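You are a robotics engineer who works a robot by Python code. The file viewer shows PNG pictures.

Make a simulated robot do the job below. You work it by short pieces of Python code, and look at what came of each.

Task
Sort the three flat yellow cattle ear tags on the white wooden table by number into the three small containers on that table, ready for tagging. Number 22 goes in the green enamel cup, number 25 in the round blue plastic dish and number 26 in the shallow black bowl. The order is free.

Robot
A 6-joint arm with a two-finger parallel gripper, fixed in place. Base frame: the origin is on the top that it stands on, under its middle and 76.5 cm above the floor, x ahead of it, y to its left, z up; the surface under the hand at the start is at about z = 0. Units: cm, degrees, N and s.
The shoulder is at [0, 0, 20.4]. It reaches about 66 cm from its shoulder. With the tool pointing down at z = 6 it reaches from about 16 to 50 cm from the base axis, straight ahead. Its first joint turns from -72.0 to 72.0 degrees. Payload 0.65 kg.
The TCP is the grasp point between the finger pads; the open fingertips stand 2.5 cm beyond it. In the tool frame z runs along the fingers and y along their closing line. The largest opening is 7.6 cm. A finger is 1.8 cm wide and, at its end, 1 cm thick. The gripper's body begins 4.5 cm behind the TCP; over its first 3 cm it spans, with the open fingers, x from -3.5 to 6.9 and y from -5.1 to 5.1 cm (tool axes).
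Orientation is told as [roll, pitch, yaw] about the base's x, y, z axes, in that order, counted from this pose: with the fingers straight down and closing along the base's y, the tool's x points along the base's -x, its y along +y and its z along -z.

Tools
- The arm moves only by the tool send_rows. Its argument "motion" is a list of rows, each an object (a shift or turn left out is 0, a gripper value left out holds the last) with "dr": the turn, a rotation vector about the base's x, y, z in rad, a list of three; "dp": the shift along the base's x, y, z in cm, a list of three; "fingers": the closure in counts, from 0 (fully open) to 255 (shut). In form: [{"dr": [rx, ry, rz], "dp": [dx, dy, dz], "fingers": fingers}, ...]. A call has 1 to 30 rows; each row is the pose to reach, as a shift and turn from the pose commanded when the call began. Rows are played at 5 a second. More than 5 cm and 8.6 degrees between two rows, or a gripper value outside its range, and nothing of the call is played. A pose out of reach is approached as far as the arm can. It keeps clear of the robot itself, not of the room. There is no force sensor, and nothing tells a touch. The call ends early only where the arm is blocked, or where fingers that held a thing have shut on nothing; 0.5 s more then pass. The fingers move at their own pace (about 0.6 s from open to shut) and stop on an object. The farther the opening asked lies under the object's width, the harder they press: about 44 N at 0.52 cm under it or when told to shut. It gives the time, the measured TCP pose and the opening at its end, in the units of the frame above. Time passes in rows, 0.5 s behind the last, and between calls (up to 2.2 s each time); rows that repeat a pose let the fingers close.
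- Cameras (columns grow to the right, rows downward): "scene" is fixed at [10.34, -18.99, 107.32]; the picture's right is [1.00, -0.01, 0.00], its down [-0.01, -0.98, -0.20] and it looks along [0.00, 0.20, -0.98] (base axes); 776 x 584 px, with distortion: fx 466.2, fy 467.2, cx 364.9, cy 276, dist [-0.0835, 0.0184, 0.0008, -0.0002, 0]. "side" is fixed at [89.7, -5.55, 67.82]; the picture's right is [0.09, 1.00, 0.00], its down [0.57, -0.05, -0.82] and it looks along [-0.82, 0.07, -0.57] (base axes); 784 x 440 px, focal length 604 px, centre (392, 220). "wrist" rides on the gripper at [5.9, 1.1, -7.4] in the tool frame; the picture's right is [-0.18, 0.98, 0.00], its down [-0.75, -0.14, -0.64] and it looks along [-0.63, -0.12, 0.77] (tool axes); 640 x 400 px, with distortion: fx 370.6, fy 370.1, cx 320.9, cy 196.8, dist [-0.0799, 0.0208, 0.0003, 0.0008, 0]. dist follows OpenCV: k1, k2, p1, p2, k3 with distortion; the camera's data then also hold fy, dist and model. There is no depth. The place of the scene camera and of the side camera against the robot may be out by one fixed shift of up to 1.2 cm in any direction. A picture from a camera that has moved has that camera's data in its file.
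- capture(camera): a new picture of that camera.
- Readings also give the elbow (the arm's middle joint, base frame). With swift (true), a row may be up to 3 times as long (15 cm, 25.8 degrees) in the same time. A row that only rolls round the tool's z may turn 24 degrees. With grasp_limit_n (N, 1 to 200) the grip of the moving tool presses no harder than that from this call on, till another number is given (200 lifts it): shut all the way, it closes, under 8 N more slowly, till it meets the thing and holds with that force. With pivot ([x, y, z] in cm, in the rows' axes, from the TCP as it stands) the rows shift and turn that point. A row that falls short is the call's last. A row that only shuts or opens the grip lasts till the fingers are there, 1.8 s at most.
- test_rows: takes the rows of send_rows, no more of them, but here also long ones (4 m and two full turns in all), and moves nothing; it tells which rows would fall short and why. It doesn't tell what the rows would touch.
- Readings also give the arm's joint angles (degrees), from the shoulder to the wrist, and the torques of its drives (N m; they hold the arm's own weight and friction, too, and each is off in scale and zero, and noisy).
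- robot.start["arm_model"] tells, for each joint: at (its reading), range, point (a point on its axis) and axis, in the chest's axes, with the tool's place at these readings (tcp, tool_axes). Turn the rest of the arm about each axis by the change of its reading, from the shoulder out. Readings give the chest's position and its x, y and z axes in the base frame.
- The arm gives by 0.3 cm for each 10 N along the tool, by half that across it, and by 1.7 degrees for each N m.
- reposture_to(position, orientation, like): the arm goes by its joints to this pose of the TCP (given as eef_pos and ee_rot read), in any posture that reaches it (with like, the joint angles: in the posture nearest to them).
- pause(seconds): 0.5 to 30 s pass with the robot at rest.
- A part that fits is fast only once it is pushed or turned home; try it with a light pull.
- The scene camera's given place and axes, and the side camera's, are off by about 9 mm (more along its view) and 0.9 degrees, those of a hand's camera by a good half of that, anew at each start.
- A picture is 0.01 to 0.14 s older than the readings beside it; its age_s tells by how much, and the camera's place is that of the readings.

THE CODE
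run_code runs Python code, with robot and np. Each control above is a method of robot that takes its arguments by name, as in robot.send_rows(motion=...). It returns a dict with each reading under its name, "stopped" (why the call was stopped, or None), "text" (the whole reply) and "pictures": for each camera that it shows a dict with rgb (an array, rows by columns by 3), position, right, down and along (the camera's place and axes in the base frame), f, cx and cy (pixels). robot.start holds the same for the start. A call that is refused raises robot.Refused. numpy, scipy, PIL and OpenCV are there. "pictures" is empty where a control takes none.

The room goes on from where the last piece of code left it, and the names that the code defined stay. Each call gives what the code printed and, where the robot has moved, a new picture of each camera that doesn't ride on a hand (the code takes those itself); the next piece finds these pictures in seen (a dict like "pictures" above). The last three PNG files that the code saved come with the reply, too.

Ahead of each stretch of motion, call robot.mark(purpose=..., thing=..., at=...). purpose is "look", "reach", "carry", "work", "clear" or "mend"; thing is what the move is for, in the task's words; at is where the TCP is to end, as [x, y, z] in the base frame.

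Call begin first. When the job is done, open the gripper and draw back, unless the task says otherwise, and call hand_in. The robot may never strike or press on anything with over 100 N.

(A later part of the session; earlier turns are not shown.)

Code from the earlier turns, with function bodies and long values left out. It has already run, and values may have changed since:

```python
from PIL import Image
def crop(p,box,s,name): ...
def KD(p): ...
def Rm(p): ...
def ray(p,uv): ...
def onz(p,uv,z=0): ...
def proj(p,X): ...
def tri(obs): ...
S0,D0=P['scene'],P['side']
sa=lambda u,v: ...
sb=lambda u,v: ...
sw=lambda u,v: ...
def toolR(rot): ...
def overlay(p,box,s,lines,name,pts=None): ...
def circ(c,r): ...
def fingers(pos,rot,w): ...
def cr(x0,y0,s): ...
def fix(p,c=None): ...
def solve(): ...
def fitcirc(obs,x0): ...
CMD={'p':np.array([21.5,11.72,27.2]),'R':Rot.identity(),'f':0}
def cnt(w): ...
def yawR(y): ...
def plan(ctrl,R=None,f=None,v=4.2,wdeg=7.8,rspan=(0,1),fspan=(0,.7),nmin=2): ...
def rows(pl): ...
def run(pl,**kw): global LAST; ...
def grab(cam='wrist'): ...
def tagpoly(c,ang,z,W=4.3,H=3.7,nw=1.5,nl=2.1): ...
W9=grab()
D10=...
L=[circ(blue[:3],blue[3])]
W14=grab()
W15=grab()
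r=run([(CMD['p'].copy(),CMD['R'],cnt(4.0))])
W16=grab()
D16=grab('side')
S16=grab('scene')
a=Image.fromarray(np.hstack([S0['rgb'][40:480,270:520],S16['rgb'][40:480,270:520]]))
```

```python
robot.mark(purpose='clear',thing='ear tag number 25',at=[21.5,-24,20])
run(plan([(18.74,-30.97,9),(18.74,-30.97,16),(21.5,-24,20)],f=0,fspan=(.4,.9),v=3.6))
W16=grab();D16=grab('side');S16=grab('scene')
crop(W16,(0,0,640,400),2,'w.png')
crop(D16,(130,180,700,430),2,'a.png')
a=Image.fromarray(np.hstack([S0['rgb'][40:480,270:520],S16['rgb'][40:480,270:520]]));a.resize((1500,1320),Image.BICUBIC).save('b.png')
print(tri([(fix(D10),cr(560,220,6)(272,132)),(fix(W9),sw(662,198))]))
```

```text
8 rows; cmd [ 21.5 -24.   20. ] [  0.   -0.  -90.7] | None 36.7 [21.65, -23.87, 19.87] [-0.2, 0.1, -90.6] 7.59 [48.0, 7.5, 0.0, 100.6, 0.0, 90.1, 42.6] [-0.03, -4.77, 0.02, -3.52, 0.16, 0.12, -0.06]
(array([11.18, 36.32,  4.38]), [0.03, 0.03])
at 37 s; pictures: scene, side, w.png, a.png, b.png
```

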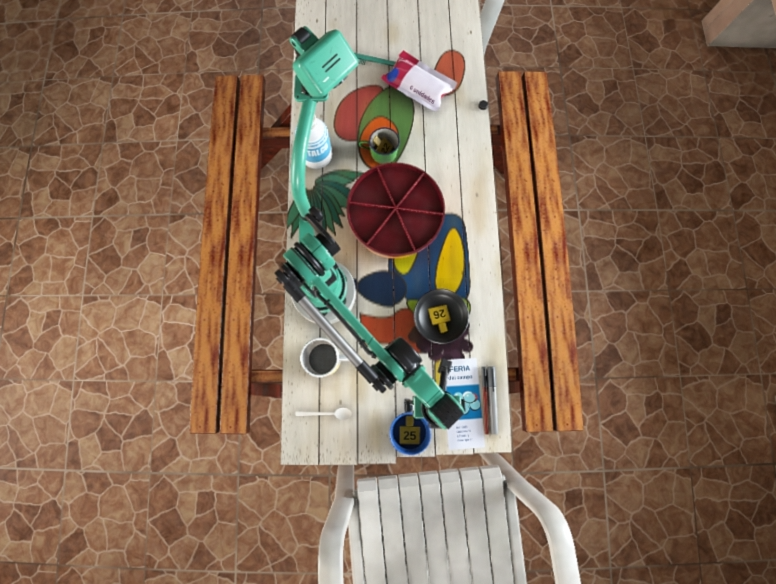

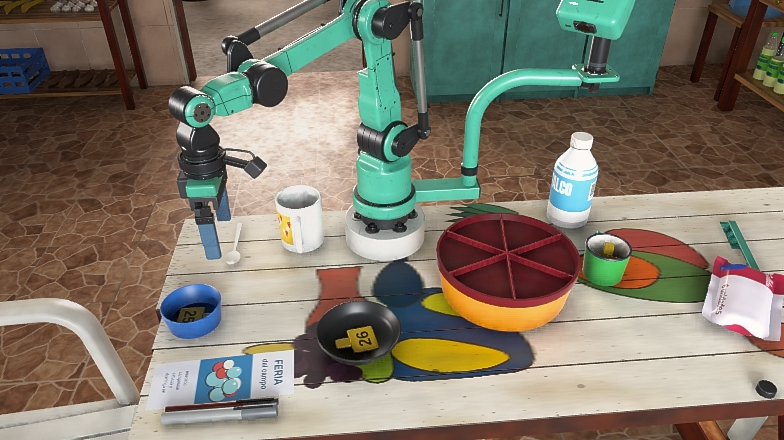

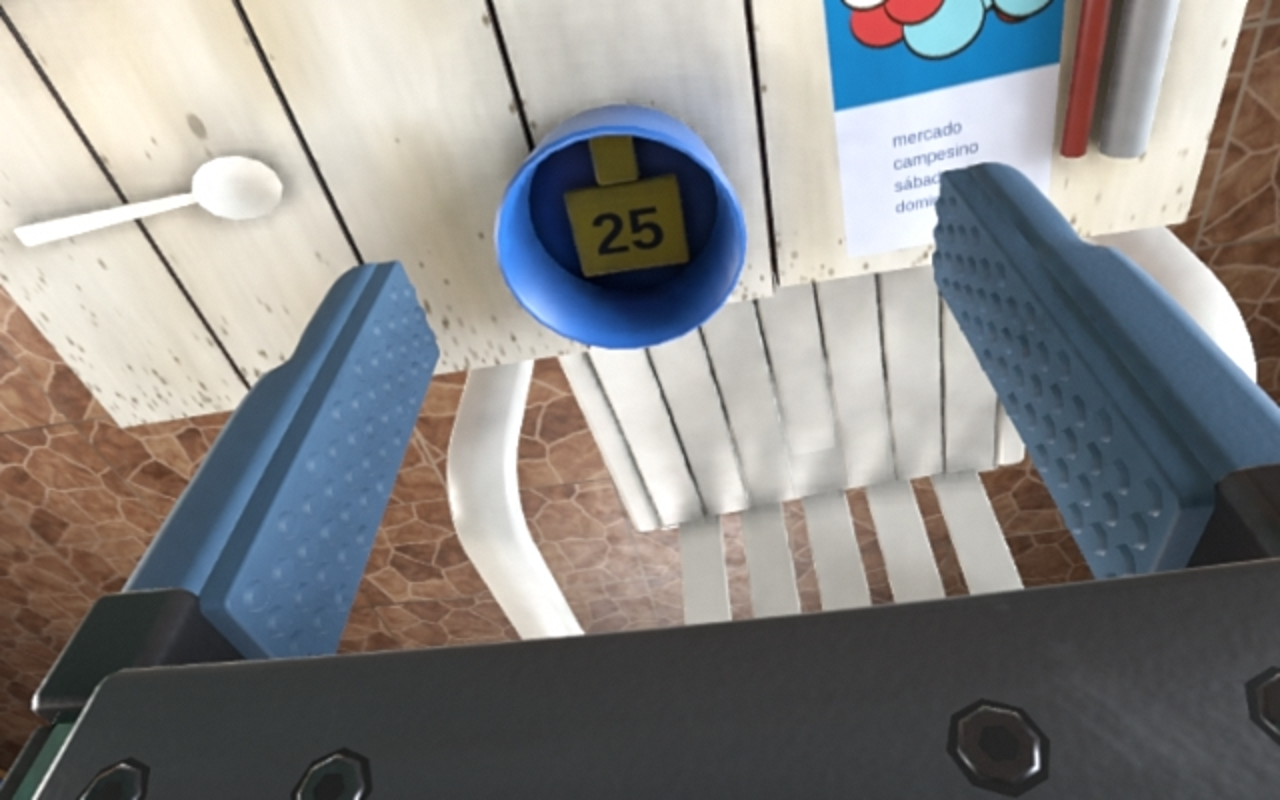

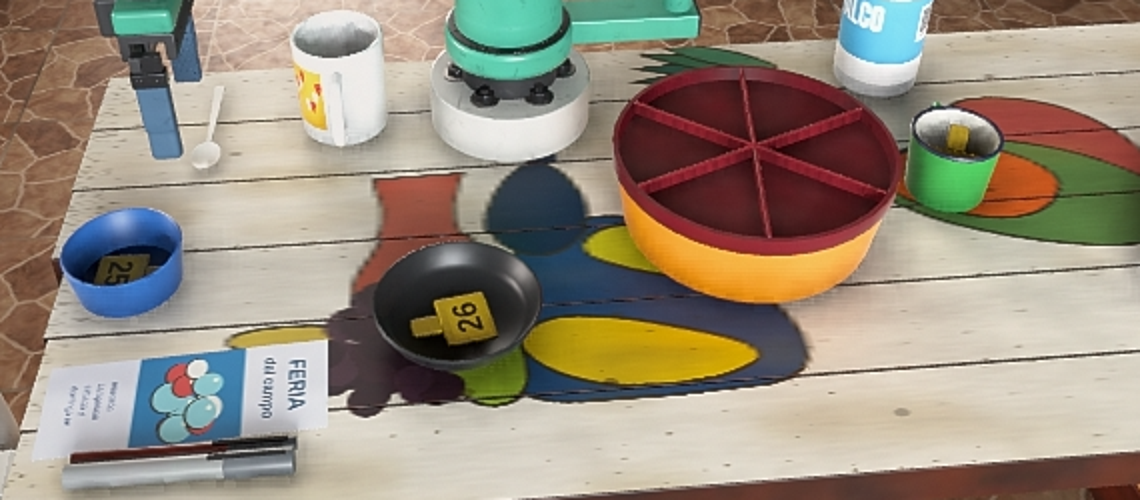

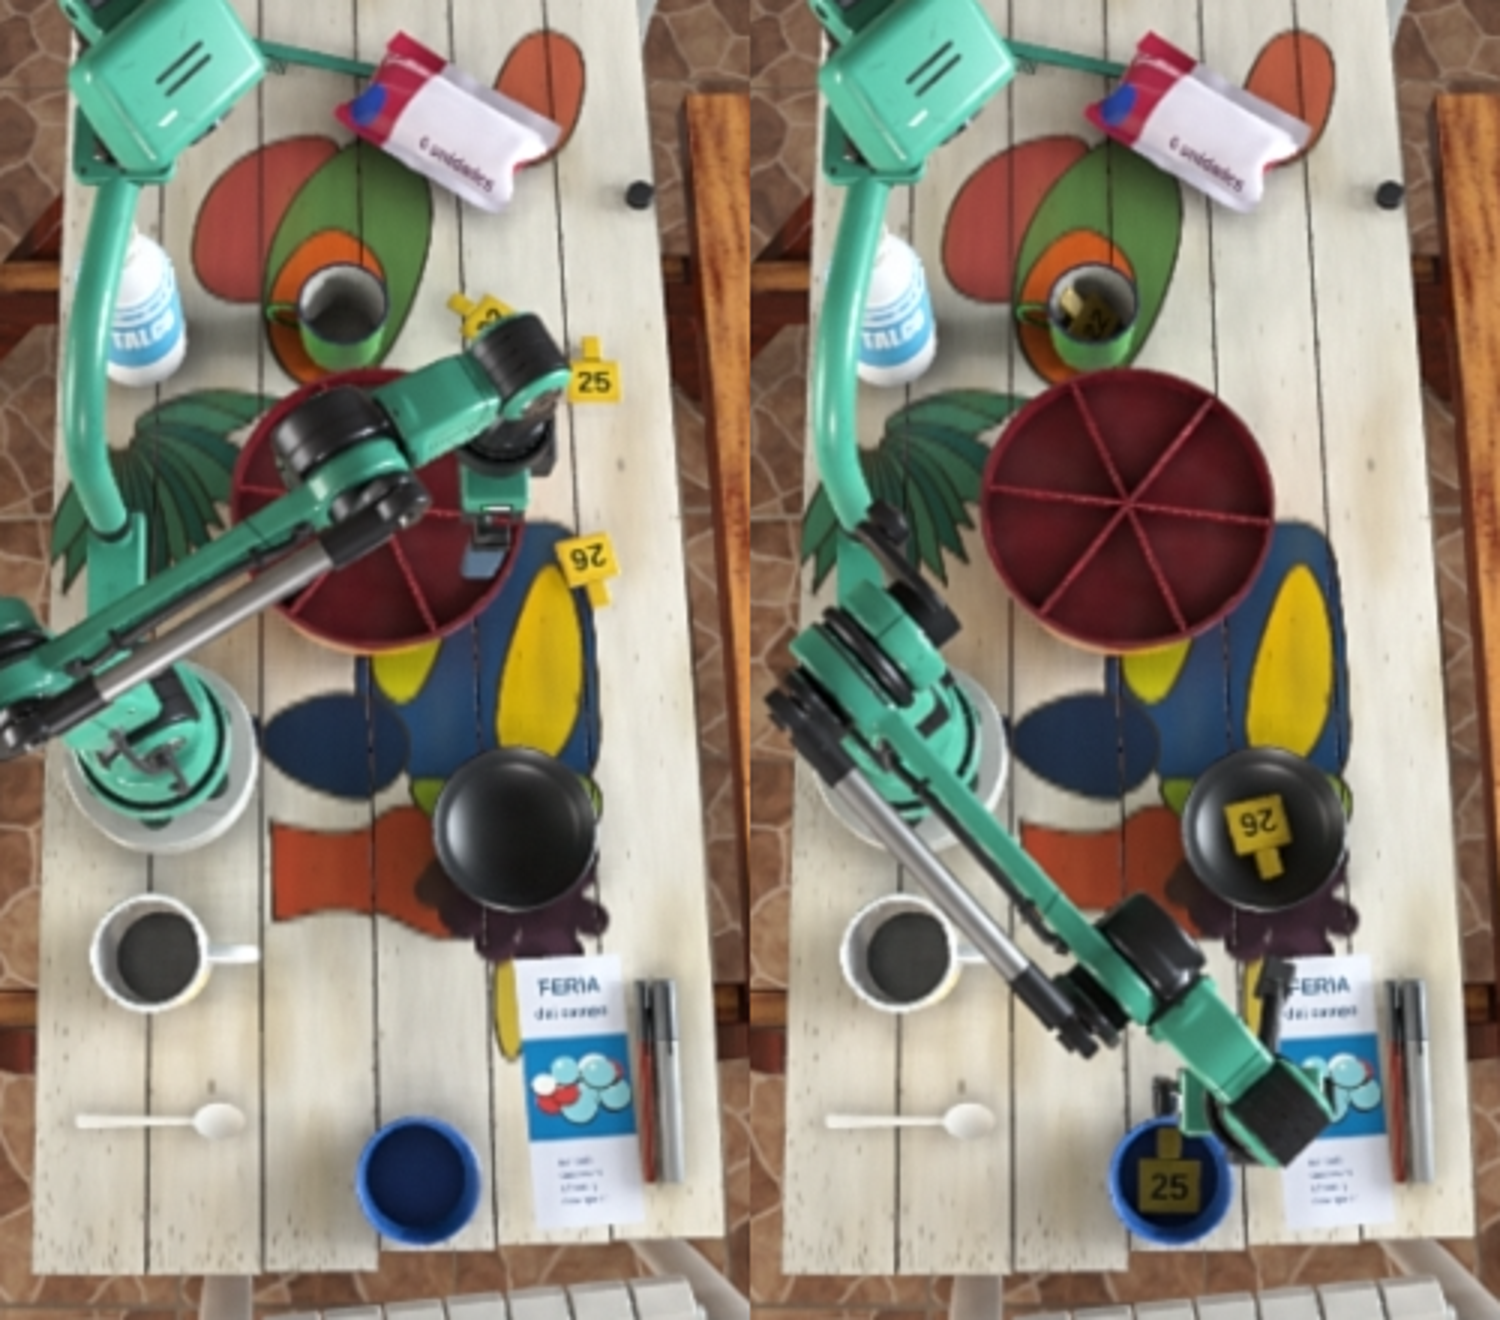

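Request:
hand_in()

```text
Handed in.
```

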